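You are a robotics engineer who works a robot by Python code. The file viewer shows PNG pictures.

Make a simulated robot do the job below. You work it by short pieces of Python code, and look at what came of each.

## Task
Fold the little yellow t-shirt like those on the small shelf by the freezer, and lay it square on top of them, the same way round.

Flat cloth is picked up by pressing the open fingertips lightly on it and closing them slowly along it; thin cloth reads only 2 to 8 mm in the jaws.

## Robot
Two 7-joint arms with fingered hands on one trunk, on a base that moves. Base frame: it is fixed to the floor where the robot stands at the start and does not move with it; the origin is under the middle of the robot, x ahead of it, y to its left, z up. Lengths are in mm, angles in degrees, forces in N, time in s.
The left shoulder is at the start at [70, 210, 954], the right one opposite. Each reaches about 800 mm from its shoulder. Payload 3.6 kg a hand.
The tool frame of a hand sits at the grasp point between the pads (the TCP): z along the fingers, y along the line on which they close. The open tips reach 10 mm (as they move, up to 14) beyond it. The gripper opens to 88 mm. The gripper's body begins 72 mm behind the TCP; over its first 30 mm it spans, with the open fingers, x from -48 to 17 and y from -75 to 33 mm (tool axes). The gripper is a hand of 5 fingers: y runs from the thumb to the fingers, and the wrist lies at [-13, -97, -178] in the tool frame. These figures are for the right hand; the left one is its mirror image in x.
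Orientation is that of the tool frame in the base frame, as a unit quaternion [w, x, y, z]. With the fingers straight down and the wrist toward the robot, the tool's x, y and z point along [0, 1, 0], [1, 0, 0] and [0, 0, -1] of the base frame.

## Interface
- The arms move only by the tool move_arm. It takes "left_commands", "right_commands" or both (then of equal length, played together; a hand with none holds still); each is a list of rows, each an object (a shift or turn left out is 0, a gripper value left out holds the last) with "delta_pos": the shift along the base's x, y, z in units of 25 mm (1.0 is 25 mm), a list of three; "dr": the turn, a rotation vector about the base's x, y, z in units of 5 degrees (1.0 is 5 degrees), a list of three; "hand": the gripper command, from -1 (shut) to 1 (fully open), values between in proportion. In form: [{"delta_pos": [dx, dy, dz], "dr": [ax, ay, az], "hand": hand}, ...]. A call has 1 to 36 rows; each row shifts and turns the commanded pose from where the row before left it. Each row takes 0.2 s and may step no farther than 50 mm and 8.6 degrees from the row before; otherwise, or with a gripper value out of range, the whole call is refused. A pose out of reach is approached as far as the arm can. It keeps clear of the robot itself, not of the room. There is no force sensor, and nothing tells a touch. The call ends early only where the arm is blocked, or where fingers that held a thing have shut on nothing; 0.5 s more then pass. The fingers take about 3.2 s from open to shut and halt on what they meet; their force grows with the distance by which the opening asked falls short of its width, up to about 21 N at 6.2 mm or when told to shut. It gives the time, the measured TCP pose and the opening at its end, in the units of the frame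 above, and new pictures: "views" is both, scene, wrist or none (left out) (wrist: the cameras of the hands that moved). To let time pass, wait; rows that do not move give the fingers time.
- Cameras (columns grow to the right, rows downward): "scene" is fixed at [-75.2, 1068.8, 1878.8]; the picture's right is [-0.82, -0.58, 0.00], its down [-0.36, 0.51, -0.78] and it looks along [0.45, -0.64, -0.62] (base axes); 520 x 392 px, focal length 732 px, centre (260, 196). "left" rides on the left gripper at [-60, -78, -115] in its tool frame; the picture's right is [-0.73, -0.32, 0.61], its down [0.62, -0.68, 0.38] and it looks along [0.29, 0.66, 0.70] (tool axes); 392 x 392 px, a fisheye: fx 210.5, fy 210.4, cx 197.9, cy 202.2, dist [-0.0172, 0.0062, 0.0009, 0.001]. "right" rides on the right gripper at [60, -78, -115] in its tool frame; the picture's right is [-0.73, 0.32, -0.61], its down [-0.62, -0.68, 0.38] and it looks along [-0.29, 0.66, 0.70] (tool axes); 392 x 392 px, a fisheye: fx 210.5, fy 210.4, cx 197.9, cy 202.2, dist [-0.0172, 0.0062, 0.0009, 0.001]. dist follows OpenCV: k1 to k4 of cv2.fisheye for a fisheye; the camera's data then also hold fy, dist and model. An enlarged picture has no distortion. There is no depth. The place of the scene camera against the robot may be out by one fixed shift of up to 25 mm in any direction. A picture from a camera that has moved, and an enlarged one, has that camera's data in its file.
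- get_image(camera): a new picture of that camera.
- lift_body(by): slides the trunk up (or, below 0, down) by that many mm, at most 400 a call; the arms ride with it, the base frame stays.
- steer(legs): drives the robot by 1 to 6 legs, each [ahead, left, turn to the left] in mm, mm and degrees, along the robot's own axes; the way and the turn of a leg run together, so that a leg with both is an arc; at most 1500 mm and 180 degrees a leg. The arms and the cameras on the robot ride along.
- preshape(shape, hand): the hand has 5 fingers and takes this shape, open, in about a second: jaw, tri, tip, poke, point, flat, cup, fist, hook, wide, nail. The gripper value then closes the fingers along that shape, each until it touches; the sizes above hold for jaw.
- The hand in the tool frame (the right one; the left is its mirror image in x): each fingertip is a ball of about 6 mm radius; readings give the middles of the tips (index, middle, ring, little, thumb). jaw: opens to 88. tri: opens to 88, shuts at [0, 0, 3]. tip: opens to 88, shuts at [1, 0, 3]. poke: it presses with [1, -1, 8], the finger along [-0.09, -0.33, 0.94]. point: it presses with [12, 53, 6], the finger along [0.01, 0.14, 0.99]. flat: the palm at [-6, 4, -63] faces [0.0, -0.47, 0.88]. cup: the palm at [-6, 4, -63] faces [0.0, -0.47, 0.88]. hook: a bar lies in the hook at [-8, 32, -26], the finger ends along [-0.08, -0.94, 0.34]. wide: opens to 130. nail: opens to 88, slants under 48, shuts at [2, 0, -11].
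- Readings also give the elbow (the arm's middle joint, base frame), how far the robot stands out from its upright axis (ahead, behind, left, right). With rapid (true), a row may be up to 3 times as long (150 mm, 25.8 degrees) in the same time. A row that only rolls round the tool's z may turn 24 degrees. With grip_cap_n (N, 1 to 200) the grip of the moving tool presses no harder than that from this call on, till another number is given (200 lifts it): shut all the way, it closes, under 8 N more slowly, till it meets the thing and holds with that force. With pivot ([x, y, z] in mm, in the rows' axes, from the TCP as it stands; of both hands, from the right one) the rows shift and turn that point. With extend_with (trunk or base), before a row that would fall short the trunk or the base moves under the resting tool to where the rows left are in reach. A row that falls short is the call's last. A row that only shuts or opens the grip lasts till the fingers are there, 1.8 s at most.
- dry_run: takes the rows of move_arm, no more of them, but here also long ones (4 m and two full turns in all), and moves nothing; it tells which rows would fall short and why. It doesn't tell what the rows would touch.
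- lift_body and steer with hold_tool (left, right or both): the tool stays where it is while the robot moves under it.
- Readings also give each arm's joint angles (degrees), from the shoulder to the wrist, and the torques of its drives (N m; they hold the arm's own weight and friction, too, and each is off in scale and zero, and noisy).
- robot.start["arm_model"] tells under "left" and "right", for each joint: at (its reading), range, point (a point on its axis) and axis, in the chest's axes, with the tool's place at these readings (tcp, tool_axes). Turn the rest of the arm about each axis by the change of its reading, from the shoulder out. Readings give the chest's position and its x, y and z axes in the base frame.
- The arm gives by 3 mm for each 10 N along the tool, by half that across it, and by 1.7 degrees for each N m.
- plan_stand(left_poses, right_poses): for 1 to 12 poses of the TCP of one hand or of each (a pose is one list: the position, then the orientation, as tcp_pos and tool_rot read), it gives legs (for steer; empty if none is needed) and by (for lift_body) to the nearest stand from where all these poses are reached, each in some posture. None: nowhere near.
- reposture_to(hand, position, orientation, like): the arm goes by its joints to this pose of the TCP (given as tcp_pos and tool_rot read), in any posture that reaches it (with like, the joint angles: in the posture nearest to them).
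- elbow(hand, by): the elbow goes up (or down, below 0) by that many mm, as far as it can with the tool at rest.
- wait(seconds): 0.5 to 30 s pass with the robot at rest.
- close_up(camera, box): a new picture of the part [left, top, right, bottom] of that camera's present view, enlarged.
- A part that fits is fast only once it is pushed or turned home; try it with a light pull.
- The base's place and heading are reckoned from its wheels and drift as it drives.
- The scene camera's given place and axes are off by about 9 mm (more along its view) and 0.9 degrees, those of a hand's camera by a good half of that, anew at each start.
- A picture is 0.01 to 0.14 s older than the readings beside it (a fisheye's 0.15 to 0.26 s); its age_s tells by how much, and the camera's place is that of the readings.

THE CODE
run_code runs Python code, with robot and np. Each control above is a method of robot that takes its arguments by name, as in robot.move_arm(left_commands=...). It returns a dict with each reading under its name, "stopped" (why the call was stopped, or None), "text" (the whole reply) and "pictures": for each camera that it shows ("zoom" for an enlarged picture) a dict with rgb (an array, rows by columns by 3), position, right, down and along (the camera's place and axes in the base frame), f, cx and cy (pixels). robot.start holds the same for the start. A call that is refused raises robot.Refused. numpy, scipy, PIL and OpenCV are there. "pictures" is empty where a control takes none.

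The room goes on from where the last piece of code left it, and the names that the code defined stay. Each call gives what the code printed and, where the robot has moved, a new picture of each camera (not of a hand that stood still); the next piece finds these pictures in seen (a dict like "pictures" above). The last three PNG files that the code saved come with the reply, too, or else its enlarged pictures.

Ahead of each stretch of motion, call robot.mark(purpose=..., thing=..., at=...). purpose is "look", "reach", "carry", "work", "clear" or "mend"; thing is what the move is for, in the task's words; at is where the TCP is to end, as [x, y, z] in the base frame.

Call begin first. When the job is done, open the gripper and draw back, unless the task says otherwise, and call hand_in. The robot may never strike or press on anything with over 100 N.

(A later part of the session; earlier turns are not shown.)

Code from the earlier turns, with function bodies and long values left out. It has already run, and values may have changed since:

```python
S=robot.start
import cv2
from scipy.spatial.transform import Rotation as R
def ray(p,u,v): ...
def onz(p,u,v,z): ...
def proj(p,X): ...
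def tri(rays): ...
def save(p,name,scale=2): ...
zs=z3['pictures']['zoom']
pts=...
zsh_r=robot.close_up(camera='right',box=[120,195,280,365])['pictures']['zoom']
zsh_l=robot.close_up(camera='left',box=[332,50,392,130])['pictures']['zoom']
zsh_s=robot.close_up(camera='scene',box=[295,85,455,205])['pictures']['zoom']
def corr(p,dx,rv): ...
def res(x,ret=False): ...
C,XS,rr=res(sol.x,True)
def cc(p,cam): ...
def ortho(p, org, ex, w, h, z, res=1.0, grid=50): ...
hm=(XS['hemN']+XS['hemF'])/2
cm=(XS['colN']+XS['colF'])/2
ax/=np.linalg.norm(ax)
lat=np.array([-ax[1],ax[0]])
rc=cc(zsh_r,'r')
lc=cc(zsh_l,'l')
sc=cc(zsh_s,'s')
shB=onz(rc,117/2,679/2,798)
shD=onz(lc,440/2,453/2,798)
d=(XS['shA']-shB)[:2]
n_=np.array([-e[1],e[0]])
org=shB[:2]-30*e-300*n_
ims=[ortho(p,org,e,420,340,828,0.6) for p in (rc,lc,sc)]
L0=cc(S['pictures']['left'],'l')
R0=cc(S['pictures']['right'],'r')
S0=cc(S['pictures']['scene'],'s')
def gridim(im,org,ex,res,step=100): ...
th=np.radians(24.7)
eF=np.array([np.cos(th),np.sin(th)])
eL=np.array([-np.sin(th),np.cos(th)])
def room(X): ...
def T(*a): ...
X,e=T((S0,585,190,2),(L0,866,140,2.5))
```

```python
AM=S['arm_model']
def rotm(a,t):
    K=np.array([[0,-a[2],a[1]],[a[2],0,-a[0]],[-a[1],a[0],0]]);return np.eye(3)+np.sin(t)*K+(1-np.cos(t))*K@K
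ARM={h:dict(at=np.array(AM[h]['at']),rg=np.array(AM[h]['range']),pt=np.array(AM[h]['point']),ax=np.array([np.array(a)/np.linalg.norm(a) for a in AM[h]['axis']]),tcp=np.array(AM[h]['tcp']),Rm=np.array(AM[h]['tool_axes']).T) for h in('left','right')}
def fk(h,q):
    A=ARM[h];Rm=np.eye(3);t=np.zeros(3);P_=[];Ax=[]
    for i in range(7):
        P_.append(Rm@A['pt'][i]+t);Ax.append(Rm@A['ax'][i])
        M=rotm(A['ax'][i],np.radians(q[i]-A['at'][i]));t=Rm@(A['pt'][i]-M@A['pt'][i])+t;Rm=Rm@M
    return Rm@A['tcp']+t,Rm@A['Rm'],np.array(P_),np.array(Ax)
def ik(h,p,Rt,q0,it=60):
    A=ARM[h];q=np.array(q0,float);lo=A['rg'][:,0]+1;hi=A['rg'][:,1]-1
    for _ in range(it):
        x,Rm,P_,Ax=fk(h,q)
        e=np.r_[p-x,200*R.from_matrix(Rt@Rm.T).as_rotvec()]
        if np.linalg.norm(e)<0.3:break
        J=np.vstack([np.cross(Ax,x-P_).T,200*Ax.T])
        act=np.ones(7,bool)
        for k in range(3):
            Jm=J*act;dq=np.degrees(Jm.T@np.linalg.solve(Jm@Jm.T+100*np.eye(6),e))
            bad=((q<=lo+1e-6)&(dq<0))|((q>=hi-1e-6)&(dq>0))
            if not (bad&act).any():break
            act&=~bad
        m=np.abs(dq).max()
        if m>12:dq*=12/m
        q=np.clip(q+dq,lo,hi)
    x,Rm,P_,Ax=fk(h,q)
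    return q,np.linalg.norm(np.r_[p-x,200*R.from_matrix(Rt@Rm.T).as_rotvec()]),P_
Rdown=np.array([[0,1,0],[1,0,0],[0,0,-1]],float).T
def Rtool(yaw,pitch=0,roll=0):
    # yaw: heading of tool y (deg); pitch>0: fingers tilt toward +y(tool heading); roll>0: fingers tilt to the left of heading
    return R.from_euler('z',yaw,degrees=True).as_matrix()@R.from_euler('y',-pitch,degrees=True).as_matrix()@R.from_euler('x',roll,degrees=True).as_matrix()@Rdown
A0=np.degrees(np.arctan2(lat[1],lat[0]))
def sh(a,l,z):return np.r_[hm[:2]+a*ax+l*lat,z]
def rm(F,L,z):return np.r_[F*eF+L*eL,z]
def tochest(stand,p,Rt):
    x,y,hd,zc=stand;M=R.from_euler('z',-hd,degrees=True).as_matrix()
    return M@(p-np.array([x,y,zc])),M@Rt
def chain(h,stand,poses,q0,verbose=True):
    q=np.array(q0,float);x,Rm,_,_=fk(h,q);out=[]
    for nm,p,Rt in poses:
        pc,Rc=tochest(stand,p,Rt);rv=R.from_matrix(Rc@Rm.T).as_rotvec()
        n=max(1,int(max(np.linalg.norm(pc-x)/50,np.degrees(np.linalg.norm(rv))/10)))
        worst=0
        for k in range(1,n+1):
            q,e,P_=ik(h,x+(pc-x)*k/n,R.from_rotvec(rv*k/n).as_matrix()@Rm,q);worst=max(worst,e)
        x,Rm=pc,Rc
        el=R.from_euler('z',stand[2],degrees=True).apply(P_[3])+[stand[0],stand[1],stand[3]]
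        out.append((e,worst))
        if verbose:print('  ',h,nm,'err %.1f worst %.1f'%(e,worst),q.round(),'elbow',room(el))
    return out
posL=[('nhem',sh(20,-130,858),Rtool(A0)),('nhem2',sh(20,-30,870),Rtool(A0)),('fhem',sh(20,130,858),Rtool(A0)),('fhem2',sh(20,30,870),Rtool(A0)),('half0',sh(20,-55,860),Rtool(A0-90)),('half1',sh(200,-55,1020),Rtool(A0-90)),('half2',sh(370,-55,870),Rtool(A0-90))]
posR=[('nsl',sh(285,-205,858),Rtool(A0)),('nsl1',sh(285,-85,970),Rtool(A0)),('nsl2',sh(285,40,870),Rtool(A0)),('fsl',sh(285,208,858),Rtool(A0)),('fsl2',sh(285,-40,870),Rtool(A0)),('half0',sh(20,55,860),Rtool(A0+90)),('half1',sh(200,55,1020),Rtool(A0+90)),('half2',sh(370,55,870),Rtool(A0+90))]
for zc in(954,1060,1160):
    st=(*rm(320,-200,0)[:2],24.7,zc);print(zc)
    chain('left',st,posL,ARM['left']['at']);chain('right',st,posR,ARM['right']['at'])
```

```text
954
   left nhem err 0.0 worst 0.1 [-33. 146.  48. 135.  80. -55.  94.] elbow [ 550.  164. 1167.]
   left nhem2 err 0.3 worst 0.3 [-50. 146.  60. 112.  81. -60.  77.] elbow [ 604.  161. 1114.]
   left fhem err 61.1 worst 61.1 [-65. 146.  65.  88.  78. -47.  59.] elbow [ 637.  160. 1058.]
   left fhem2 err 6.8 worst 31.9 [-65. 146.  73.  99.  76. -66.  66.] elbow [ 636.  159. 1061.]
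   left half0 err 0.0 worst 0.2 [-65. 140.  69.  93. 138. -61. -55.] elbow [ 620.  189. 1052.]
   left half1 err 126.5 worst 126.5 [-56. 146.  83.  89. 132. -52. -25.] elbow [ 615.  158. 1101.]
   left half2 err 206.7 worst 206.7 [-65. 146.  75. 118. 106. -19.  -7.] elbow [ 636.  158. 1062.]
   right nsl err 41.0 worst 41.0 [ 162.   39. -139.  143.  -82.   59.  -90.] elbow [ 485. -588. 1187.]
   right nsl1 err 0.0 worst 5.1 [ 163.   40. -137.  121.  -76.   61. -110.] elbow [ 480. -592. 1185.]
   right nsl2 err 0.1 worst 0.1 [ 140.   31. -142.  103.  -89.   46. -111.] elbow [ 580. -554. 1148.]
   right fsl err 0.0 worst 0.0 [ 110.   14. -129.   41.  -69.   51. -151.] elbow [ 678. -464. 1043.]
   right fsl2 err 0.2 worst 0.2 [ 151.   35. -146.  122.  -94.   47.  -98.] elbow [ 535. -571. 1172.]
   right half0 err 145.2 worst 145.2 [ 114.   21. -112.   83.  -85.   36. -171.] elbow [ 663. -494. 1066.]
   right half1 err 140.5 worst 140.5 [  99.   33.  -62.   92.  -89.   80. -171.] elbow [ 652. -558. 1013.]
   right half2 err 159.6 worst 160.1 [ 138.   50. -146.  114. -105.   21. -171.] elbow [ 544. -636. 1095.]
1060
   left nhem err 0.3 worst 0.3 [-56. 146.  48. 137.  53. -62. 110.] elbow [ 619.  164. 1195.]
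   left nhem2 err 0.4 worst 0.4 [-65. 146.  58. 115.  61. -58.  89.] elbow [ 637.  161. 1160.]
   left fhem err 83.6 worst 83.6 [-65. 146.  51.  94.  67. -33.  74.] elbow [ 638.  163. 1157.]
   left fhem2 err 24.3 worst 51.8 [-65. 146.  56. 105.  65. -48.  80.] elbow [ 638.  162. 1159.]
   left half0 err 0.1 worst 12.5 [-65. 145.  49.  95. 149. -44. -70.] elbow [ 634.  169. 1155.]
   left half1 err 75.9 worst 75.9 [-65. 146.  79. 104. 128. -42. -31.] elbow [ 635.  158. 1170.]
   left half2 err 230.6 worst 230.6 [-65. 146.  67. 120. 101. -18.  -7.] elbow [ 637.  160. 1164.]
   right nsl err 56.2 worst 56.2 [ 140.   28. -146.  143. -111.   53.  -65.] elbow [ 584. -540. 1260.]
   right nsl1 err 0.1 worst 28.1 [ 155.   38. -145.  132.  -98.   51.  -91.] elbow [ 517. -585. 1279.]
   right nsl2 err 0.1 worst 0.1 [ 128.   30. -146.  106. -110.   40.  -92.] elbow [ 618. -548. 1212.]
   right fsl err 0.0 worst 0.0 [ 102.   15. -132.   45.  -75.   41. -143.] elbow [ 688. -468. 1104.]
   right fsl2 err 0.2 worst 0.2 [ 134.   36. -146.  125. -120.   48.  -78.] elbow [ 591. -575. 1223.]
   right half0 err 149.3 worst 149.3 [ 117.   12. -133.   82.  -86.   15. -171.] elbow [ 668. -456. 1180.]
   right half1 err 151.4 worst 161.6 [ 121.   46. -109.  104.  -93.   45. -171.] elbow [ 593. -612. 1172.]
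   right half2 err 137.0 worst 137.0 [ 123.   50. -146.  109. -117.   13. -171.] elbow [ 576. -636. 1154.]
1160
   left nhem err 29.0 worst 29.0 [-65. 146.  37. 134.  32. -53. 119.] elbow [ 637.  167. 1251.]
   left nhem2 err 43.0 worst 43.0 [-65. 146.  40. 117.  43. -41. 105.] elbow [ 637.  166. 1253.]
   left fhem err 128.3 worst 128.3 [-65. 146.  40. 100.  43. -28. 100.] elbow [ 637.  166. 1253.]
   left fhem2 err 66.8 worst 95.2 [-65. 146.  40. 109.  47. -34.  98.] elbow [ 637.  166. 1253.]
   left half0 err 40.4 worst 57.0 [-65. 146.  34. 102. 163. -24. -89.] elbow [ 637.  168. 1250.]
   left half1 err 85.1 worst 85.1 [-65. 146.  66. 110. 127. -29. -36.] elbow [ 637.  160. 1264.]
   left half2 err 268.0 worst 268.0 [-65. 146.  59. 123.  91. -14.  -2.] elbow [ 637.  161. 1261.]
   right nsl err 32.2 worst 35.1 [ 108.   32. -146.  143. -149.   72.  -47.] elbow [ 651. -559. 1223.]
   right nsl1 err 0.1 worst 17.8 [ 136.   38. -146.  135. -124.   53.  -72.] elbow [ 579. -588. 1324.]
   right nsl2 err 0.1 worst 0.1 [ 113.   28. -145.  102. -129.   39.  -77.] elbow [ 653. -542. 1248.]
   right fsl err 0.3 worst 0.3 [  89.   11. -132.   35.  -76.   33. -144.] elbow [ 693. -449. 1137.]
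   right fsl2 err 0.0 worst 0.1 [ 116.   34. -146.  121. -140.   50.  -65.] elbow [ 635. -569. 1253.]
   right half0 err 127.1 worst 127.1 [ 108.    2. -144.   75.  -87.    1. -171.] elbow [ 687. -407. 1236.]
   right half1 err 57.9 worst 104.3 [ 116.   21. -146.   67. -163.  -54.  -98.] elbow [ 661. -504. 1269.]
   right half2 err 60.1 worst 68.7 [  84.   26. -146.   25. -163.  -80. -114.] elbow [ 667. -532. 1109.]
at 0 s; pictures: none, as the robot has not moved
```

```python
import time
rng=np.random.default_rng(0)
def allik(h,stand,p,Rt,n=25):
    A=ARM[h];pc,Rc=tochest(stand,p,Rt);out=[]
    for _ in range(n):
        q,e,P_=ik(h,pc,Rc,rng.uniform(A['rg'][:,0],A['rg'][:,1]),40)
        if e<1:
            el=R.from_euler('z',stand[2],degrees=True).apply(P_[3])+[stand[0],stand[1],stand[3]]
            out.append((np.minimum(q-A['rg'][:,0],A['rg'][:,1]-q).min(),q,room(el)))
    return sorted(out,key=lambda o:-o[0])
t0=time.time()
for zc in(1050,1200):
    st=(*rm(310,-200,0)[:2],24.7,zc);print(zc)
    for h,ps in(('left',posL),('right',posR)):
        for nm,p,Rt in ps:
            o=allik(h,st,p,Rt,20)
            print(' ',h,nm,len(o),[(round(m),q.round().astype(int).tolist(),el.astype(int).tolist()) for m,q,el in o[:2]])
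print(time.time()-t0)
```

```text
1050
  left nhem 6 [(9, [132, 29, -138, 135, 56, -54, 112], [599, 141, 1221]), (4, [-62, 141, 57, 135, -125, 67, -78], [609, 184, 1156])]
  left nhem2 5 [(13, [126, 27, -134, 113, 67, -47, 92], [620, 130, 1199]), (1, [86, 39, -86, 113, 53, -80, 72], [633, 183, 1036])]
  left fhem 6 [(26, [96, 19, -104, 64, 72, -55, 51], [677, 82, 1074]), (25, [105, 15, -122, 64, 86, -45, 54], [675, 66, 1113])]
  left fhem2 7 [(25, [110, 30, -117, 97, 68, -56, 75], [646, 139, 1133]), (14, [120, 23, -133, 97, -105, 44, -100], [639, 110, 1181])]
  left half0 9 [(21, [94, 42, -97, 92, -58, 60, 127], [625, 194, 1062]), (20, [92, 42, -95, 92, -60, 61, 128], [625, 194, 1055])]
  left half1 5 [(7, [100, 13, -78, 75, 114, -74, -29], [677, 51, 1111]), (1, [140, -3, -144, 75, -163, -54, -75], [592, -24, 1270])]
  left half2 7 [(6, [94, -17, -98, 49, -61, 54, 144], [663, -106, 1065]), (6, [82, -17, -77, 49, 93, -65, -32], [661, -108, 1020])]
  right nsl 0 []
  right nsl1 7 [(14, [146, 45, -133, 129, 81, -62, 84], [525, -614, 1230]), (13, [146, 45, -134, 129, 81, -61, 85], [524, -612, 1232])]
  right nsl2 6 [(19, [107, 43, -113, 103, 63, -62, 74], [612, -602, 1110]), (5, [84, 46, -83, 103, 54, -76, 64], [612, -610, 1030])]
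  right fsl 7 [(24, [94, 16, -108, 38, -93, 50, -148], [680, -468, 1064]), (23, [87, 17, -84, 38, 66, -58, 30], [680, -471, 1036])]
  right fsl2 7 [(3, [-46, 144, 36, 123, -117, 49, -82], [580, -578, 1211]), (2, [91, 53, -92, 123, 54, -79, 77], [585, -638, 1055])]
  right half0 7 [(19, [92, -4, -103, 34, -47, 62, 122], [682, -363, 1058]), (11, [84, -4, -75, 34, -77, 70, 127], [682, -362, 1027])]
  right half1 6 [(9, [123, 17, -135, 53, -10, 72, 109], [640, -478, 1198]), (1, [107, 24, -95, 53, 132, -80, -56], [658, -507, 1135])]
  right half2 6 [(11, [106, 40, -125, 59, 152, -70, -86], [622, -591, 1104]), (10, [104, 42, -119, 59, 147, -71, -84], [621, -595, 1095])]
1200
  left nhem 6 [(12, [98, 31, -135, 125, 28, -64, 117], [653, 149, 1217]), (9, [81, 40, -116, 125, 26, -72, 101], [625, 188, 1151])]
  left nhem2 5 [(24, [93, 31, -122, 105, -140, 55, -84], [654, 147, 1198]), (23, [94, 30, -124, 105, -140, 54, -82], [656, 144, 1204])]
  left fhem 5 [(28, [85, 11, -119, 53, 70, -37, 59], [682, 45, 1160]), (22, [58, 10, -54, 53, 28, -59, 33], [646, 39, 1051])]
  left fhem2 9 [(22, [75, 31, -97, 90, -139, 59, -108], [647, 142, 1126]), (19, [70, 31, -89, 90, 38, -62, 68], [639, 143, 1105])]
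  left half0 9 [(35, [81, 37, -107, 83, -58, 46, 113], [636, 172, 1153]), (28, [72, 38, -93, 83, 111, -53, -62], [624, 177, 1119])]
  left half1 8 [(33, [100, 15, -105, 83, 124, -48, -39], [678, 61, 1248]), (31, [98, 15, -101, 83, 120, -50, -37], [680, 64, 1236])]
  left half2 7 [(1, [67, -22, -81, 35, 90, -55, -47], [632, -131, 1098]), (1, [74, -22, -99, 35, 112, -48, -49], [640, -131, 1120])]
  right nsl 0 []
  right nsl1 8 [(10, [104, 52, -117, 132, 47, -71, 94], [583, -637, 1238]), (8, [101, 53, -113, 132, -134, 73, -87], [581, -640, 1227])]
  right nsl2 6 [(4, [37, 31, -42, 96, -158, 77, -136], [561, -551, 997]), (2, [25, -21, 16, 96, -19, -78, -13], [528, -309, 951])]
  right fsl 0 []
  right fsl2 7 [(19, [92, 45, -123, 115, -145, 60, -81], [614, -609, 1194]), (18, [87, 47, -116, 115, -146, 62, -86], [606, -616, 1175])]
  right half0 0 []
  right half1 7 [(16, [93, 28, -97, 63, 126, -65, -60], [662, -529, 1213]), (12, [110, 20, -135, 63, -15, 55, 103], [661, -498, 1285])]
  right half2 12 [(19, [87, 35, -124, 48, -24, 62, 81], [642, -567, 1171]), (17, [89, 34, -130, 48, -18, 61, 79], [645, -563, 1178])]
4.424902677536011
at 0 s; pictures: none, as the robot has not moved
```

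```python
def ikm(h,p,Rt,q0,it=25):
    # IK with null-space push away from limits
    A=ARM[h];q,e,P_=ik(h,p,Rt,q0,30)
    for _ in range(it):
        x,Rm,P_,Ax=fk(h,q);J=np.vstack([np.cross(Ax,x-P_).T,200*Ax.T])
        n=np.linalg.svd(J)[2][-1]
        g=np.exp(-(q-A['rg'][:,0])/8)-np.exp(-(A['rg'][:,1]-q)/8)
        s=n@g
        if abs(s)<0.01:break
        q,e,P_=ik(h,p,Rt,q+n*np.clip(s*15,-4,4),10)
    return q,e,P_
def marg(h,q):A=ARM[h];return np.minimum(q-A['rg'][:,0],A['rg'][:,1]-q).min()
def test(h,st,ps,q0,v=False):
    q=np.array(q0,float);o=[]
    for nm,p,Rt in ps:
        q,e,P_=ikm(h,*tochest(st,p,Rt),q,10);o.append(int(marg(h,q)) if e<1 else -int(e))
        if v:print('  ',h,nm,round(e,1),q.round().astype(int).tolist(),room(R.from_euler('z',st[2],degrees=True).apply(P_[3])+[st[0],st[1],st[3]]))
    return o
posL=[('nhem',sh(20,-130,862),Rtool(A0)),('nhem2',sh(20,-30,870),Rtool(A0)),('fhem',sh(20,130,862),Rtool(A0)),('fhem2',sh(20,30,870),Rtool(A0)),('half0',sh(20,0,860),Rtool(A0-90)),('half1',sh(200,0,1020),Rtool(A0-90)),('half2',sh(370,0,870),Rtool(A0-75))]
posR=[('nsl',sh(280,-192,862),Rtool(A0)),('nsl1',sh(285,-85,950),Rtool(A0)),('nsl2',sh(285,40,870),Rtool(A0)),('fsl',sh(285,208,862),Rtool(A0)),('fsl2',sh(285,-40,870),Rtool(A0))]
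t0=time.time()
for F in(230,270,310):
  for Lf in(-160,-230):
    for zc in(950,1030,1110):
        st=(*rm(F,Lf,0)[:2],24.7,zc)
        print(F,Lf,zc,'L',test('left',st,posL,[130,30,-130,120,65,-55,95]),'R',test('right',st,posR,ARM['right']['at']))
print(time.time()-t0)
```

```text
230 -160 950 L [23, 25, -26, 25, -5, -52, -158] R [8, 15, 23, -66, -130]
230 -160 1030 L [20, 24, -22, 27, 2, -36, -131] R [5, 18, 24, -61, 18]
230 -160 1110 L [18, 23, -28, 26, 4, -24, -169] R [7, 21, 26, -72, -130]
230 -230 950 L [20, 24, -15, 27, -8, -40, -86] R [10, 17, 22, -64, -125]
230 -230 1030 L [19, 24, -10, 27, 1, -20, -77] R [7, 19, 23, -63, -127]
230 -230 1110 L [17, 23, -14, 25, 3, -7, -112] R [9, 19, 23, -73, -126]
270 -160 950 L [22, 24, 22, 26, 5, -30, -48] R [-1, 13, 22, -29, 18]
270 -160 1030 L [20, 23, 24, 26, 11, -10, -45] R [-14, 16, 23, -23, 21]
270 -160 1110 L [17, 21, 23, 24, 16, 4, -48] R [-7, 18, 24, -29, 22]
270 -230 950 L [18, 23, 25, 26, 3, -20, -12] R [3, 16, 21, -28, 20]
270 -230 1030 L [15, 22, 31, 25, 9, 0, -7] R [-4, 18, 21, -24, 20]
270 -230 1110 L [16, 22, 31, 25, 13, 9, -9] R [1, 17, 21, -30, 20]
310 -160 950 L [15, 23, 26, 25, 11, -10, -31] R [-27, 10, 20, 12, 16]
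310 -160 1030 L [12, 21, 27, 24, 17, 6, -27] R [-43, 13, 21, 18, 19]
310 -160 1110 L [13, 20, 26, 23, 23, 15, -30] R [-37, 10, 22, 19, 21]
310 -230 950 L [10, 23, 27, 24, 8, -3, 5] R [-17, 14, 20, 18, 18]
310 -230 1030 L [7, 21, 28, 25, 14, 8, 7] R [-31, 16, 19, 25, 19]
310 -230 1110 L [8, 21, 27, 24, 20, 16, 6] R [-25, 12, 19, 27, 19]
2.4364383220672607
at 0 s; pictures: none, as the robot has not moved
```

```python
def info(r):
    print('t',r['t'],'stopped',r['stopped'],'base',r['robot x, y, heading'],'chest',r['chest position'])
    for h in('left','right'):
        print(' ',h,np.round(r[h+'_tcp_pos'],1),'gap',r[h+'_finger_gap'],'q',np.round(r[h+'_joint angles']).astype(int).tolist(),'elb',room(np.array(r[h+'_elbow'])))
robot.mark(purpose='reach',thing='little yellow t-shirt',at=[720,190,1305])
r=robot.lift_body(by=130);info(r)
tg=rm(225,-200,0)[:2]-np.array(r['robot x, y, heading'][:2]);dth=24.7-r['robot x, y, heading'][2]
v=R.from_euler('z',-(r['robot x, y, heading'][2]+dth/2),degrees=True).apply([*tg,0])[:2]/np.sinc(np.radians(dth)/2/np.pi)
print(v,dth)
r=robot.steer(legs=[[float(v[0]),float(v[1]),float(dth)]]);info(r)
print(room(np.r_[r['robot x, y, heading'][:2],0]),r['stands out'])
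```

```text
t 2.3 stopped None base [-1.6, -0.2, -0.3] chest [2.4, 0.1, 1083.8]
  left [ 453.2  253.6 1305.3] gap 87.7 q [-6, 145, 39, 81, 130, -81, 25] elb [ 263.  286. 1343.]
  right [ 527.1 -212.8 1217.5] gap 87.7 q [157, 36, -131, 87, -63, 71, -143] elb [  15. -418. 1317.]
[ 266.67105972 -147.87317656] 25.0
t 4.8 stopped None base [283.1, -84.3, 24.5] chest [285.4, -82.0, 1083.8]
  left [ 589.7  335.8 1305.1] gap 87.7 q [-6, 145, 39, 81, 130, -81, 25] elb [ 342.  176. 1343.]
  right [ 851.2  -57.1 1217.4] gap 87.7 q [157, 36, -131, 86, -63, 71, -143] elb [ 409. -568. 1317.]
[ 222. -195.    0.] [590.0, 270.0, 450.0, 450.0]
at 5 s; pictures: scene, right, left
```

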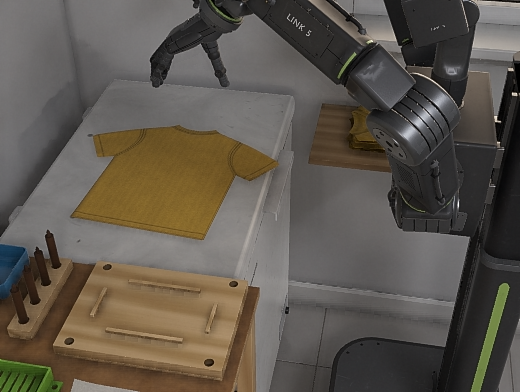

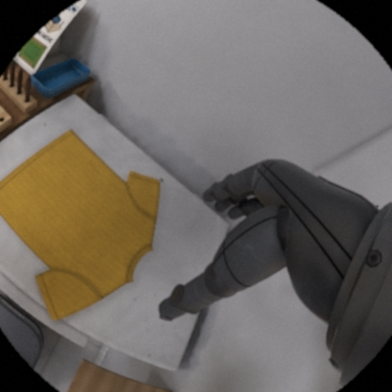

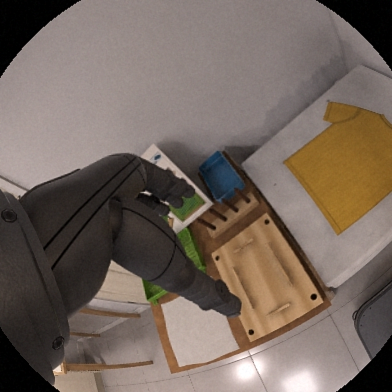

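```python
def camM(p):return np.array([p['right'],p['down'],p['along']]).T
HC={}
for c,nm in(('l','left'),('r','right')):
    M=camM(S['pictures'][nm]);HC[c]=(M.T@C[c][0],M.T@C[c][1])
def ch(p,c):
    if c=='s':return cc(p,'s')
    M=camM(p);return corr(p,M@HC[c][0],M@HC[c][1])
def cu(cam,box):return ch(robot.close_up(camera=cam,box=[int(b) for b in box])['pictures']['zoom'],cam[0])
outline=['hemN','pitN','slN_bot','slN_top','colN','colF','slF_top','slF_bot','hemF']
def shortho(p,z=852,res=0.8,a0=-60,a1=460,l0=-290,l1=290,grid=True):
    # image right = a, image up = l
    org=sh(a0,l0,0)[:2];im=ortho(p,org,ax,a1-a0,l1-l0,z,res).copy()
    if grid:
        H,W=im.shape[:2];ov=im.copy()
        for a in np.arange(np.ceil(a0/50)*50,a1,50):
            u=int(round((a-a0)/res));cv2.line(ov,(u,0),(u,H),(0,255,255),1);cv2.putText(im,str(int(a)),(u+2,12),0,0.4,(255,0,0),1)
        for b in np.arange(np.ceil(l0/50)*50,l1,50):
            v=int(round(H-1-(b-l0)/res));cv2.line(ov,(0,v),(W,v),(0,255,255),1);cv2.putText(im,str(int(b)),(2,v-2),0,0.4,(255,0,0),1)
        im=cv2.addWeighted(im,0.75,ov,0.25,0)
    return im
V1={k:ch(seen[k],k[0]) for k in seen}
ims=[]
for k in('left','right'):
    im=shortho(V1[k])
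    for n in outline:
        d=XS[n]-hm;cv2.circle(im,(int((d[:2]@ax+60)/0.8),int(im.shape[0]-1-(d[:2]@lat+290)/0.8)),3,(255,0,0),1)
    ims.append(im)
save(np.hstack(ims),'a.png',1)
def stand_of(r):
    c=r['chest position'];a=r['chest axes'][0];return (c[0],c[1],np.degrees(np.arctan2(a[1],a[0])),c[2])
st=stand_of(r);print(st)
def toworld(st,X):return R.from_euler('z',st[2],degrees=True).apply(X)+[st[0],st[1],st[3]]
q0=np.array(r['left_joint angles'])
for seed in([130,30,-130,120,65,-55,95],[130,30,-130,120,-115,55,-85]):
    q1,e,_=ikm('left',*tochest(st,sh(20,-130,1000),Rtool(A0)),seed);print(q1.round(),e)
    for s in np.linspace(0,1,9):
        x,Rm,P_,_=fk('left',q0+(q1-q0)*s);print('   ',room(toworld(st,x)),'wrist',room(toworld(st,P_[5])),'elb',room(toworld(st,P_[3])))
```

```text
(285.4, -82.0, np.float64(24.594267364208232), 1083.8)
[ 133.   33. -124.  114.   82.  -58.   78.] 0.07258840247347834
    [ 673.   59. 1307.] wrist [ 576.   71. 1485.] elb [ 342.  176. 1343.]
    [ 642.  207. 1290.] wrist [ 523.  220. 1454.] elb [ 279.  241. 1295.]
    [ 628.  292. 1213.] wrist [ 502.  323. 1369.] elb [ 252.  289. 1221.]
    [ 655.  294. 1122.] wrist [ 531.  355. 1270.] elb [ 270.  317. 1145.]
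    [ 708.  219. 1057.] wrist [ 597.  312. 1200.] elb [ 325.  323. 1093.]
    [ 749.  102. 1030.] wrist [ 659.  212. 1175.] elb [ 398.  306. 1081.]
    [ 757.  -15. 1022.] wrist [ 684.   89. 1180.] elb [ 465.  271. 1112.]
    [ 746.  -90. 1010.] wrist [ 672.  -18. 1185.] elb [ 504.  222. 1177.]
    [ 741. -100. 1000.] wrist [ 645.  -80. 1178.] elb [ 503.  163. 1256.]
[ 133.   33. -124.  114.  -98.   58. -102.] 0.07234134076945613
    [ 673.   59. 1307.] wrist [ 576.   71. 1485.] elb [ 342.  176. 1343.]
    [ 676.  282. 1336.] wrist [ 523.  220. 1454.] elb [ 279.  241. 1295.]
    [ 661.  435. 1312.] wrist [ 501.  323. 1369.] elb [ 252.  289. 1221.]
    [ 702.  465. 1273.] wrist [ 531.  355. 1270.] elb [ 270.  317. 1145.]
    [ 786.  355. 1261.] wrist [ 597.  312. 1200.] elb [ 325.  323. 1093.]
    [ 827.  133. 1257.] wrist [ 659.  212. 1175.] elb [ 398.  306. 1081.]
    [ 780.  -89. 1195.] wrist [ 684.   89. 1180.] elb [ 465.  271. 1112.]
    [ 721. -175. 1067.] wrist [ 672.  -18. 1185.] elb [ 504.  222. 1177.]
    [ 741. -100. 1000.] wrist [ 645.  -80. 1178.] elb [ 503.  163. 1256.]
at 5 s; pictures: a.png
```

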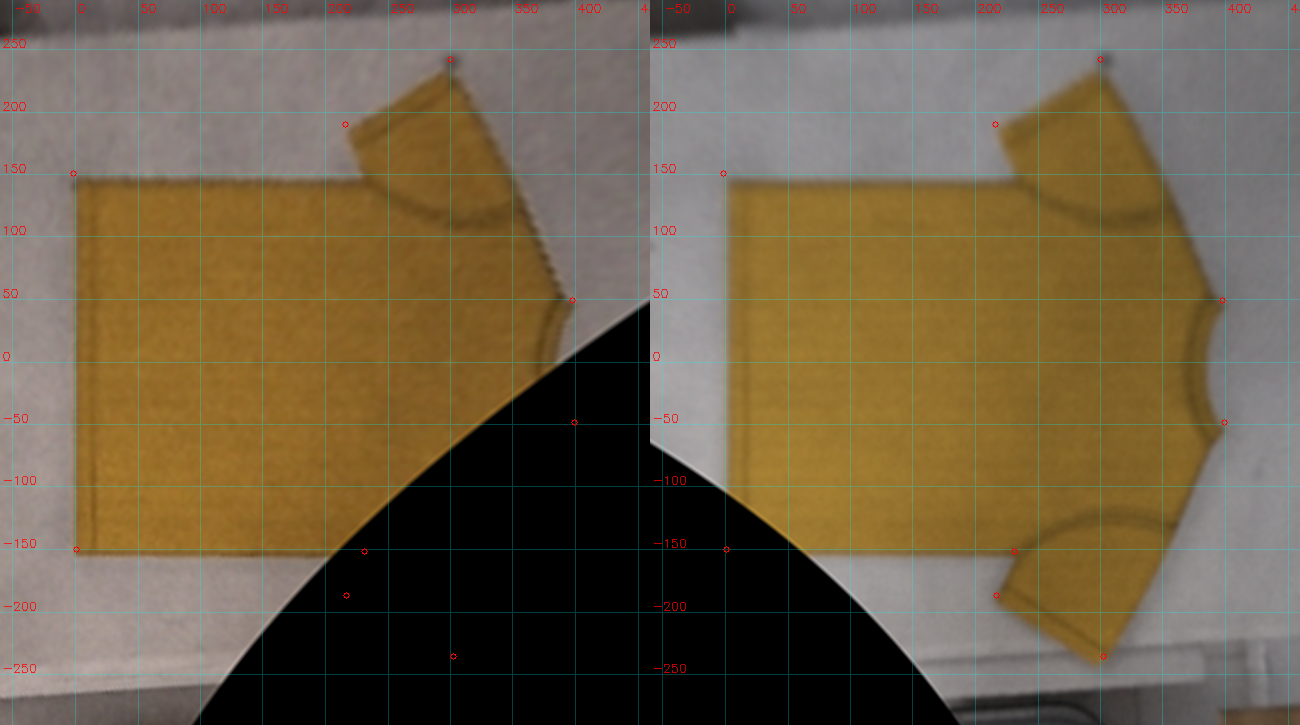

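```python
hm0=hm.copy();hm=hm+np.r_[-5*lat+1*ax,0]
def quat(Rm):
    x,y,z,w=R.from_matrix(Rm).as_quat();return [float(w),float(x),float(y),float(z)]
def rotq(q):return R.from_quat([q[1],q[2],q[3],q[0]]).as_matrix()
def al(X):d=np.array(X)-hm;return np.array([d[:2]@ax,d[:2]@lat,X[2]])
pL=sh(25,-128,1000)
q1,e,_=ikm('left',*tochest(st,pL,Rtool(A0)),[130,30,-130,120,65,-55,95]);print(q1.round(),e)
robot.mark(purpose='reach',thing='near hem corner of the t-shirt',at=pL.round().tolist())
r=robot.reposture_to(hand='left',position=pL.tolist(),orientation=quat(Rtool(A0)),like=q1.tolist());info(r)
```

```text
[ 133.   32. -124.  114.   82.  -58.   79.] 0.05670171318138039
t 9.2 stopped None base [283.2, -84.3, 24.5] chest [285.2, -82.3, 1084.7]
  left [715.2 212.7 999.1] gap 87.7 q [133, 32, -123, 114, 82, -58, 79] elb [ 503.  160. 1258.]
  right [ 850.2  -57.7 1218.1] gap 87.7 q [157, 36, -131, 87, -63, 71, -143] elb [ 409. -569. 1318.]
at 9 s; pictures: scene, left
```

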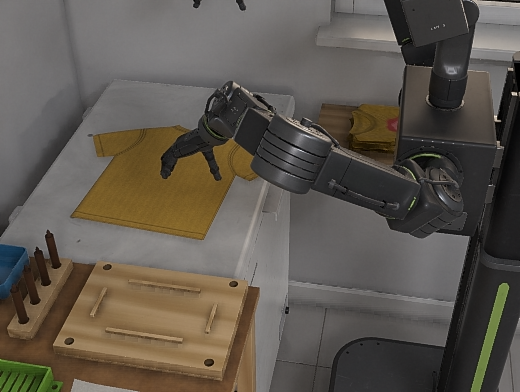

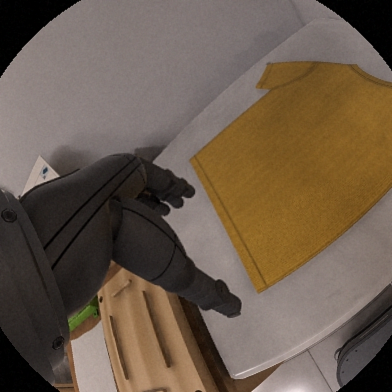

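```python
from scipy.spatial.transform import Slerp
CMD={'left':[pL.copy(),Rtool(A0),1.0],'right':[np.array(r['right_tcp_pos']),rotq(r['right_tool_rot']),1.0]}
def g(mm):return float(np.clip(mm/44-1,-1,1))
def mkrows(h,seq):
    p,Rm,gv=CMD[h];rows=[]
    for p2,R2,g2 in seq:
        row={'delta_pos':((p2-p)/25).tolist(),'dr':(np.degrees(R.from_matrix(R2@Rm.T).as_rotvec())/5).tolist()}
        if g2 is not None:row['hand']=float(g2);gv=g2
        rows.append(row);p,Rm=p2,R2
    return rows,[p,Rm,gv]
def lin(p0,R0_,p1,R1,n,gv=None,ease=True):
    rv=R.from_matrix(R1@R0_.T).as_rotvec();o=[]
    for k in range(1,n+1):
        s=k/n
        if ease:s=0.5*s+0.5*(1-np.cos(np.pi*s))/2
        o.append((p0+(p1-p0)*s,R.from_rotvec(rv*s).as_matrix()@R0_,gv))
    return o
def to(h,p1,R1,n,gv=None,ease=True):return lin(CMD[h][0],CMD[h][1],p1,R1,n,gv,ease)
def go(left=None,right=None,dry=False,**kw):
    global r
    args={};new={}
    for h,s in(('left',left),('right',right)):
        if s:args[h+'_commands'],new[h]=mkrows(h,s)
    if dry:
        d=robot.dry_run(**args);print(d['text']);return d
    r=robot.move_arm(**args,**kw);CMD.update(new);info(r)
    for h in new:
        print('  ',h,'al',al(r[h+'_tcp_pos']).round(1),'err',(al(r[h+'_tcp_pos'])-al(CMD[h][0])).round(1),'rot err',np.degrees(R.from_matrix(rotq(r[h+'_tool_rot'])@CMD[h][1].T).as_rotvec()).round(1))
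        print('     tips',r[h+'_fingertips'],'tau',r[h+'_joint torques'])
    return r
def tips(h):
    return np.array([al(np.array(r[h+'_tcp_pos'])+rotq(r[h+'_tool_rot'])@np.array(t)) for t in r[h+'_fingertips']])
sl=to('left',sh(28,-116,890),Rtool(A0),10,g(46));sr=to('right',sh(283,-188,890),Rtool(A0),10,g(46))
go(sl,sr,dry=True)
```

```text
every row is in reach
left fingertips at the last pose, as now bent (base frame): [[774.0, 227.0, 888.0], [770.0, 240.0, 887.0], [765.0, 253.0, 890.0], [759.0, 265.0, 906.0], [680.0, 196.0, 889.0]]
right fingertips at the last pose, as now bent (base frame): [[792.0, -28.0, 888.0], [798.0, -41.0, 887.0], [803.0, -54.0, 890.0], [806.0, -67.0, 906.0], [701.0, -68.0, 889.0]]
at 9 s; pictures: scene
```

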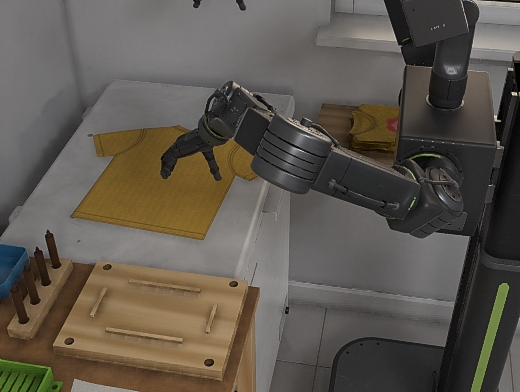

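```python
V2={'left':ch(robot.get_image(camera='left')['pictures']['left'],'l')}
robot.mark(purpose='reach',thing='near hem corner and near sleeve of the t-shirt',at=sh(28,-116,890).round().tolist())
go(sl,sr,views='both')
```

```text
t 12.5 stopped None base [283.2, -84.3, 24.5] chest [285.5, -82.3, 1083.4]
  left [726.5 214.1 889.8] gap 46.1 q [118, 31, -126, 114, 62, -56, 91] elb [ 545.  152. 1196.]
  right [748.9 -50.  889.7] gap 46.1 q [124, 48, -131, 138, -126, 66, -78] elb [ 485. -619. 1192.]
   left al [  27.8 -115.6  889.8] err [-0.2  0.4 -0.2] rot err [ 0.1  0.1 -0.1]
     tips [[-4.5, 28.1, 4.3], [8.8, 28.8, 3.2], [23.3, 30.6, -0.1], [36.7, 31.7, -10.6], [0.0, -28.4, 3.1]] tau [14.15, -0.15, 4.77, -1.58, -0.44, -0.04, 0.08]
   right al [ 282.7 -188.1  889.7] err [-0.3 -0.1 -0.3] rot err [-0.1 -0.1  0.1]
     tips [[5.3, 29.5, 4.4], [-9.3, 28.8, 3.0], [-22.6, 29.2, 0.1], [-36.9, 31.7, -10.2], [-0.7, -28.6, 3.4]] tau [9.62, -3.34, 4.28, -0.81, -0.46, 0.13, -0.07]
at 12 s; pictures: scene, right, left
```

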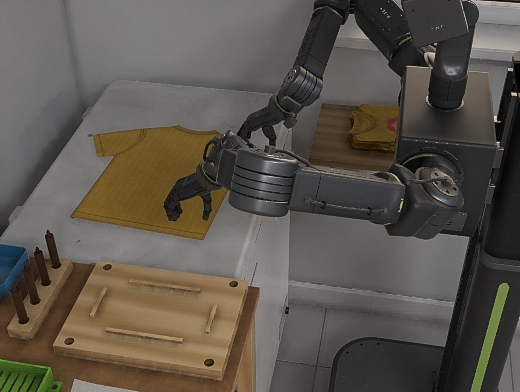

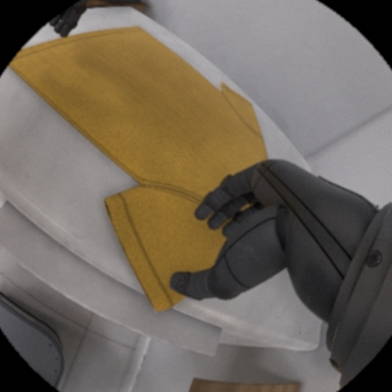

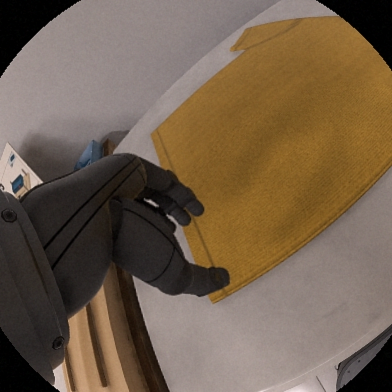

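```python
V3={k:ch(seen[k],k[0]) for k in seen}
st3=cu('scene',[335,90,425,160])
a_=shortho(V3['left'],852,0.4,-40,160,-220,-60);b_=shortho(V3['right'],852,0.4,170,370,-270,-110)
a2=shortho(V2['left'],852,0.4,-40,160,-220,-60);b2=shortho(V1['right'],852,0.4,170,370,-270,-110)
save(np.vstack([np.hstack([a_,b_]),np.hstack([a2,b2])]),'a.png',1)
save(st3,'b.png',2)
zl3=cu('left',[150,180,290,320]);zr3=cu('right',[90,170,240,320])
ims=[]
for p,h in((zl3,'left'),(zr3,'right')):
    im=cv2.resize(p['rgb'],None,fx=1.5,fy=1.5)
    for t in tips(h):
        for X,c in((sh(*t),(0,255,0)),(sh(t[0],t[1],852),(255,0,0))):
            u=proj(p,X)[0]*1.5;cv2.circle(im,(int(u[0]),int(u[1])),3,c,-1)
    ims.append(im)
save(np.hstack(ims),'c.png',1)
```

```text
at 12 s; pictures: a.png, b.png, c.png
```

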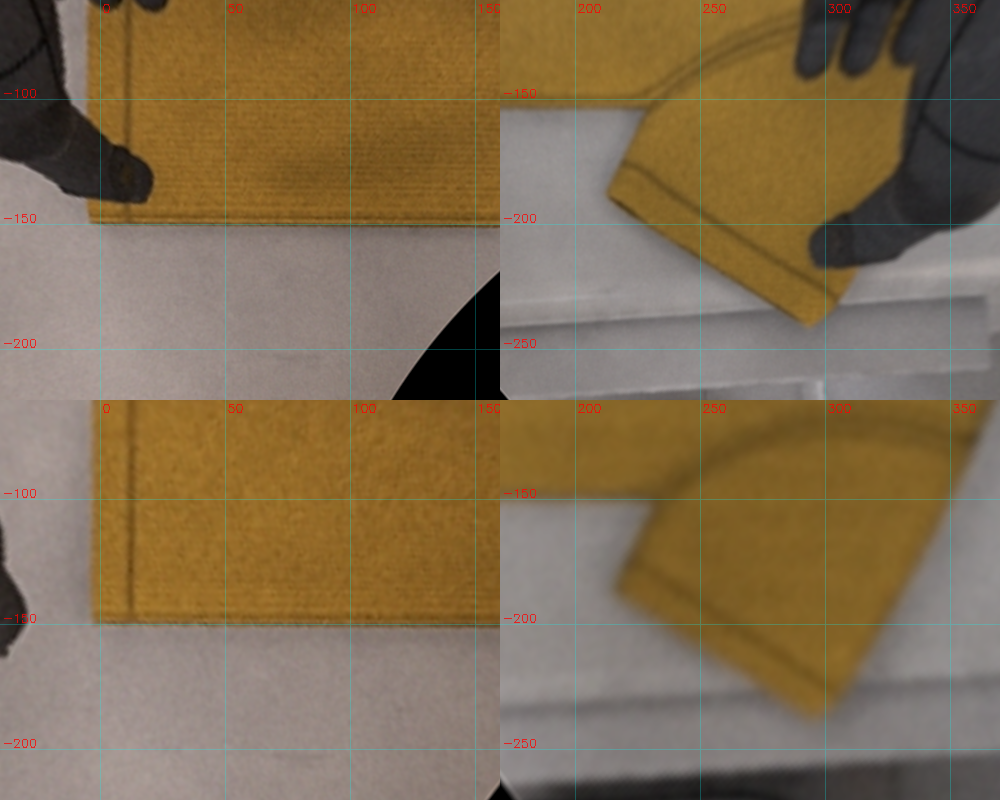

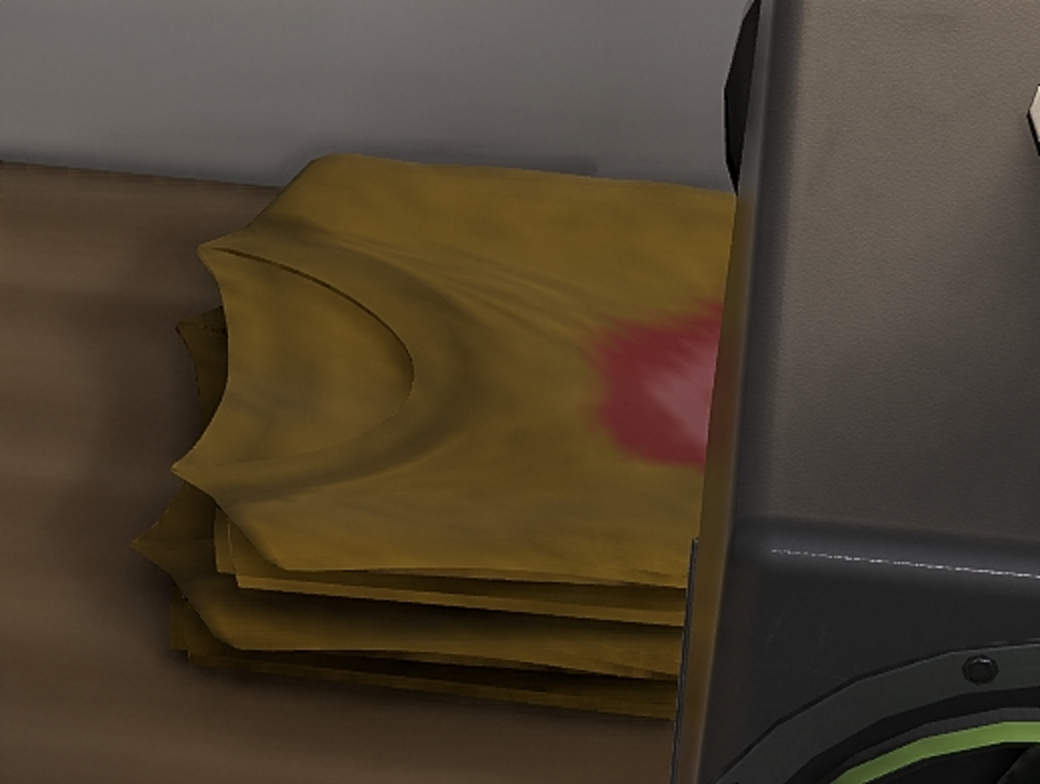

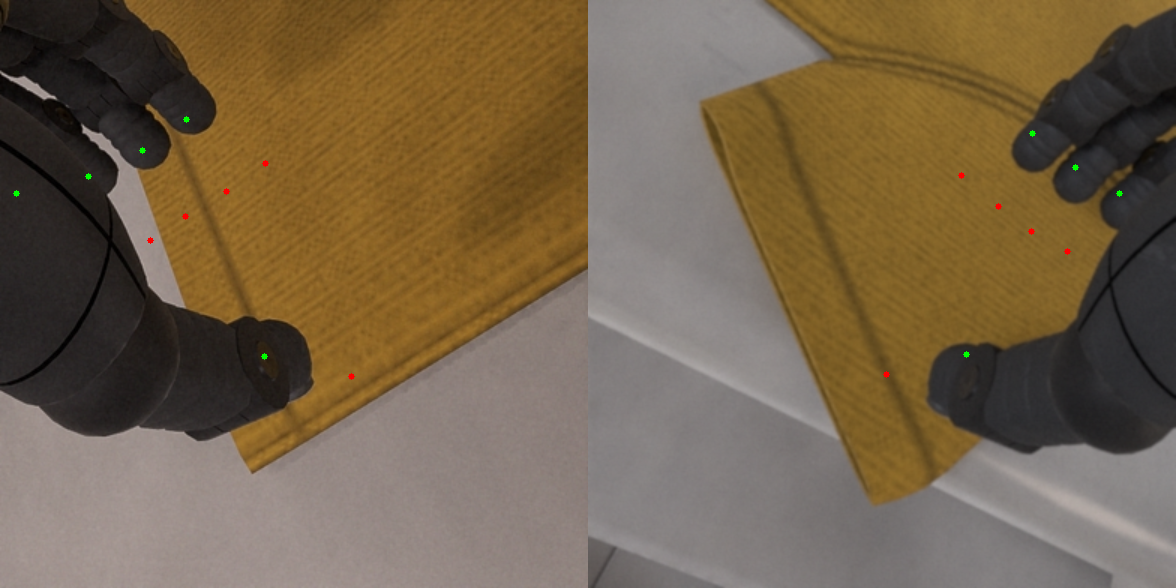

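```python
go(to('left',sh(25,-115,860),Rtool(A0),5),to('right',sh(277,-188,860),Rtool(A0),5),views='wrist')
def handzoom(hs=('left','right'),name='a.png',sc=1.5):
    ims=[]
    for h in hs:
        p=cu(h,[130,140,310,320] if h=='left' else [82,140,262,320]);ims.append(cv2.resize(p['rgb'],None,fx=sc,fy=sc,interpolation=cv2.INTER_CUBIC))
    save(np.hstack(ims),name,1)
handzoom()
```

```text
t 13.9 stopped None base [283.2, -84.3, 24.5] chest [284.9, -82.6, 1083.2]
  left [726.4 216.8 861.6] gap 46.1 q [114, 30, -127, 114, 57, -55, 94] elb [ 553.  152. 1178.]
  right [746.6 -44.9 861.6] gap 46.1 q [120, 46, -133, 137, -132, 66, -74] elb [ 500. -609. 1180.]
   left al [  25.2 -114.8  861.6] err [0.2 0.2 1.6] rot err [ 0.1 -0.1 -0.1]
     tips [[-4.5, 28.1, 4.3], [8.8, 28.8, 3.2], [23.3, 30.6, -0.1], [36.7, 31.7, -10.6], [0.0, -28.4, 3.1]] tau [11.89, -0.12, 3.67, -1.02, -0.08, -0.04, 0.03]
   right al [ 277.2 -188.5  861.6] err [ 0.2 -0.5  1.6] rot err [ 0.  -0.2  0.1]
     tips [[5.3, 29.5, 4.4], [-9.3, 28.8, 3.0], [-22.6, 29.2, 0.1], [-36.9, 31.7, -10.2], [-0.1, -30.0, 3.3]] tau [7.45, -2.86, 3.0, -0.46, -0.14, -0.1, -0.09]
at 14 s; pictures: scene, right, left, a.png
```

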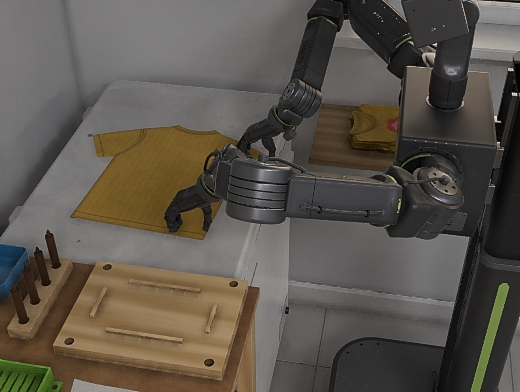

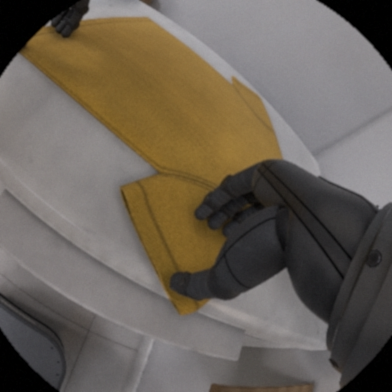

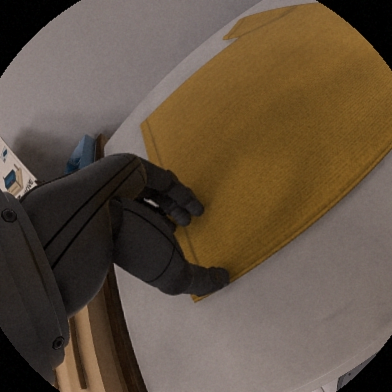

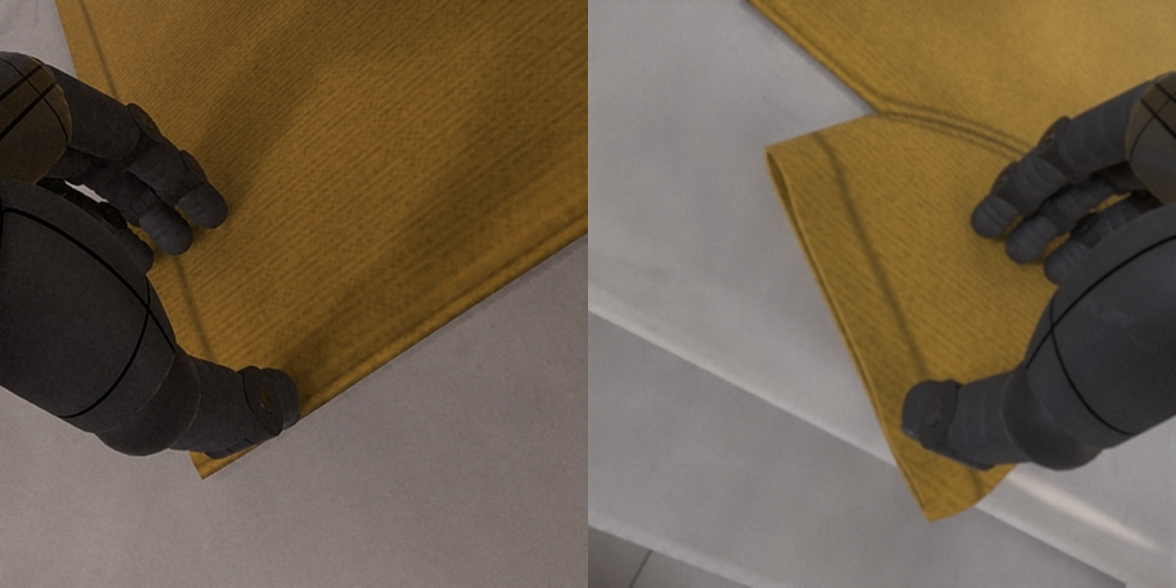

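```python
def pinch(h,w0,dirv,frac=0.5,dz=-0.7,step=4.2,extra=2):
    p,Rm,_=CMD[h];n=int(round(w0/step));o=[]
    for k in range(1,n+1):
        s=k/n;o.append((p+np.r_[dirv*w0*frac*s,dz*s],Rm,g(w0*(1-s))))
    return o+[o[-1]]*extra
robot.mark(purpose='work',thing='pinch the near side of the t-shirt',at=sh(25,-94,860).round().tolist())
go(pinch('left',46,lat,0.45),pinch('right',46,lat,0.45),views='wrist')
handzoom()
```

```text
t 17.1 stopped None base [283.2, -84.3, 24.5] chest [284.4, -82.6, 1084.6]
  left [746.3 225.3 860.6] gap 9.4 q [112, 29, -126, 108, 59, -53, 90] elb [ 558.  145. 1174.]
  right [766.2 -37.2 860.8] gap 6.6 q [116, 46, -129, 132, -131, 66, -78] elb [ 504. -611. 1168.]
   left al [ 24.3 -93.2 860.6] err [-0.7  1.1  1.3] rot err [ 0.1 -0.1 -0. ]
     tips [[-6.0, 10.9, 3.1], [9.1, 10.1, 2.4], [23.5, 6.4, -0.5], [36.0, 8.0, -9.8], [-1.6, -1.2, -0.9]] tau [12.47, -1.03, 3.73, -1.08, -0.09, 0.1, 0.1]
   right al [ 276.9 -167.4  860.8] err [-0.1 -0.1  1.5] rot err [ 0.1 -0.2  0.1]
     tips [[6.0, 10.4, 3.7], [-9.2, 6.8, 0.1], [-22.8, 6.3, 0.4], [-36.0, 7.1, -10.2], [1.0, -1.3, -0.1]] tau [8.29, -2.08, 2.99, -0.11, -0.16, -0.04, -0.1]
at 17 s; pictures: scene, right, left, a.png
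```

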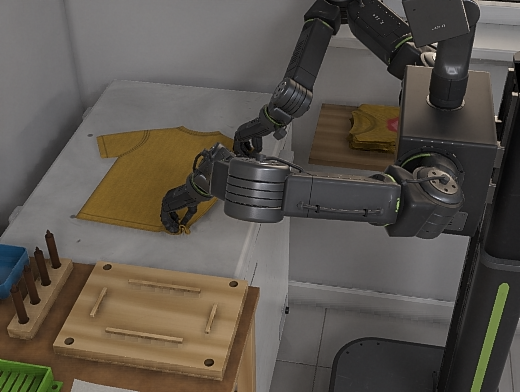

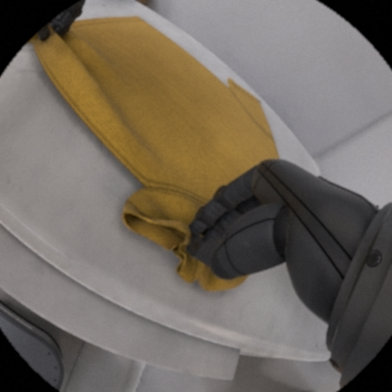

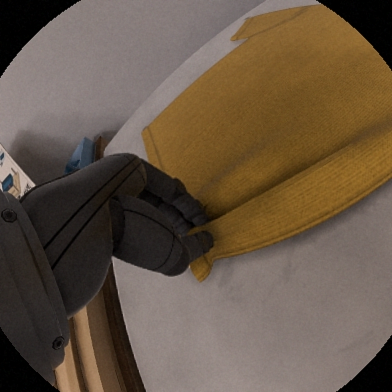

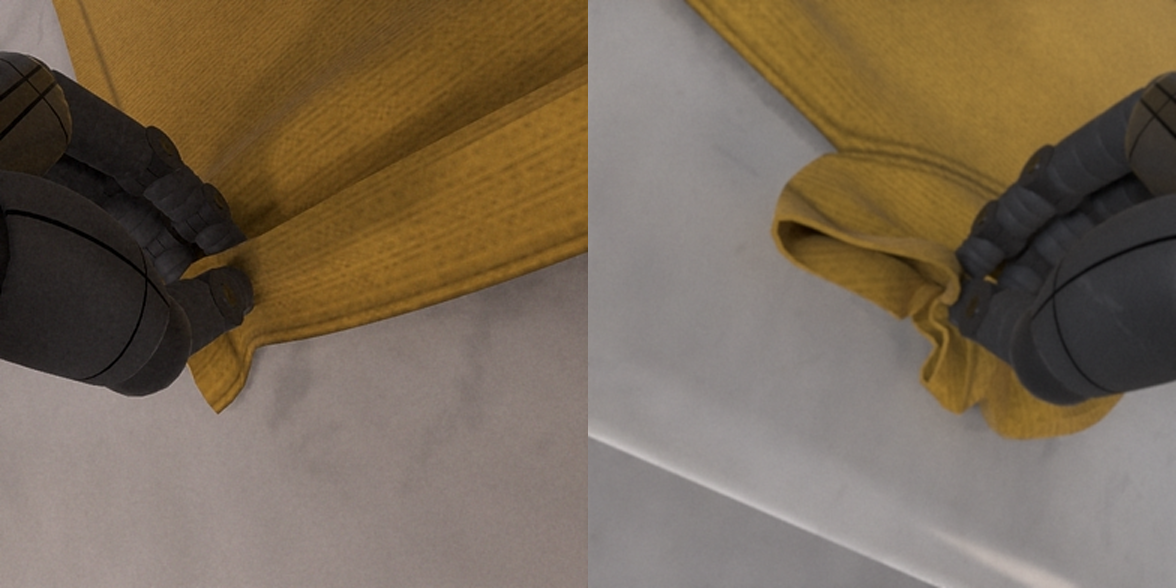

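```python
def scn(box=(50,100,310,260)):
    p=cu('scene',box);p=dict(p);p['position']=p['position']+SOFF;return p
SOFF=np.r_[-5*lat-2*ax,0]
V={k:ch(seen[k],k[0]) for k in seen}
s=scn()
save(np.hstack([shortho(s),shortho(V['left'])]),'a.png',1)
s0=dict(cc(zs,'s'));s0['position']=s0['position']+SOFF
save(np.hstack([shortho(s0),shortho(V['right'])]),'b.png',1)
save(cu('scene',[140,180,240,255]),'c.png',1.5)
```

```text
at 17 s; pictures: a.png, b.png, c.png
```

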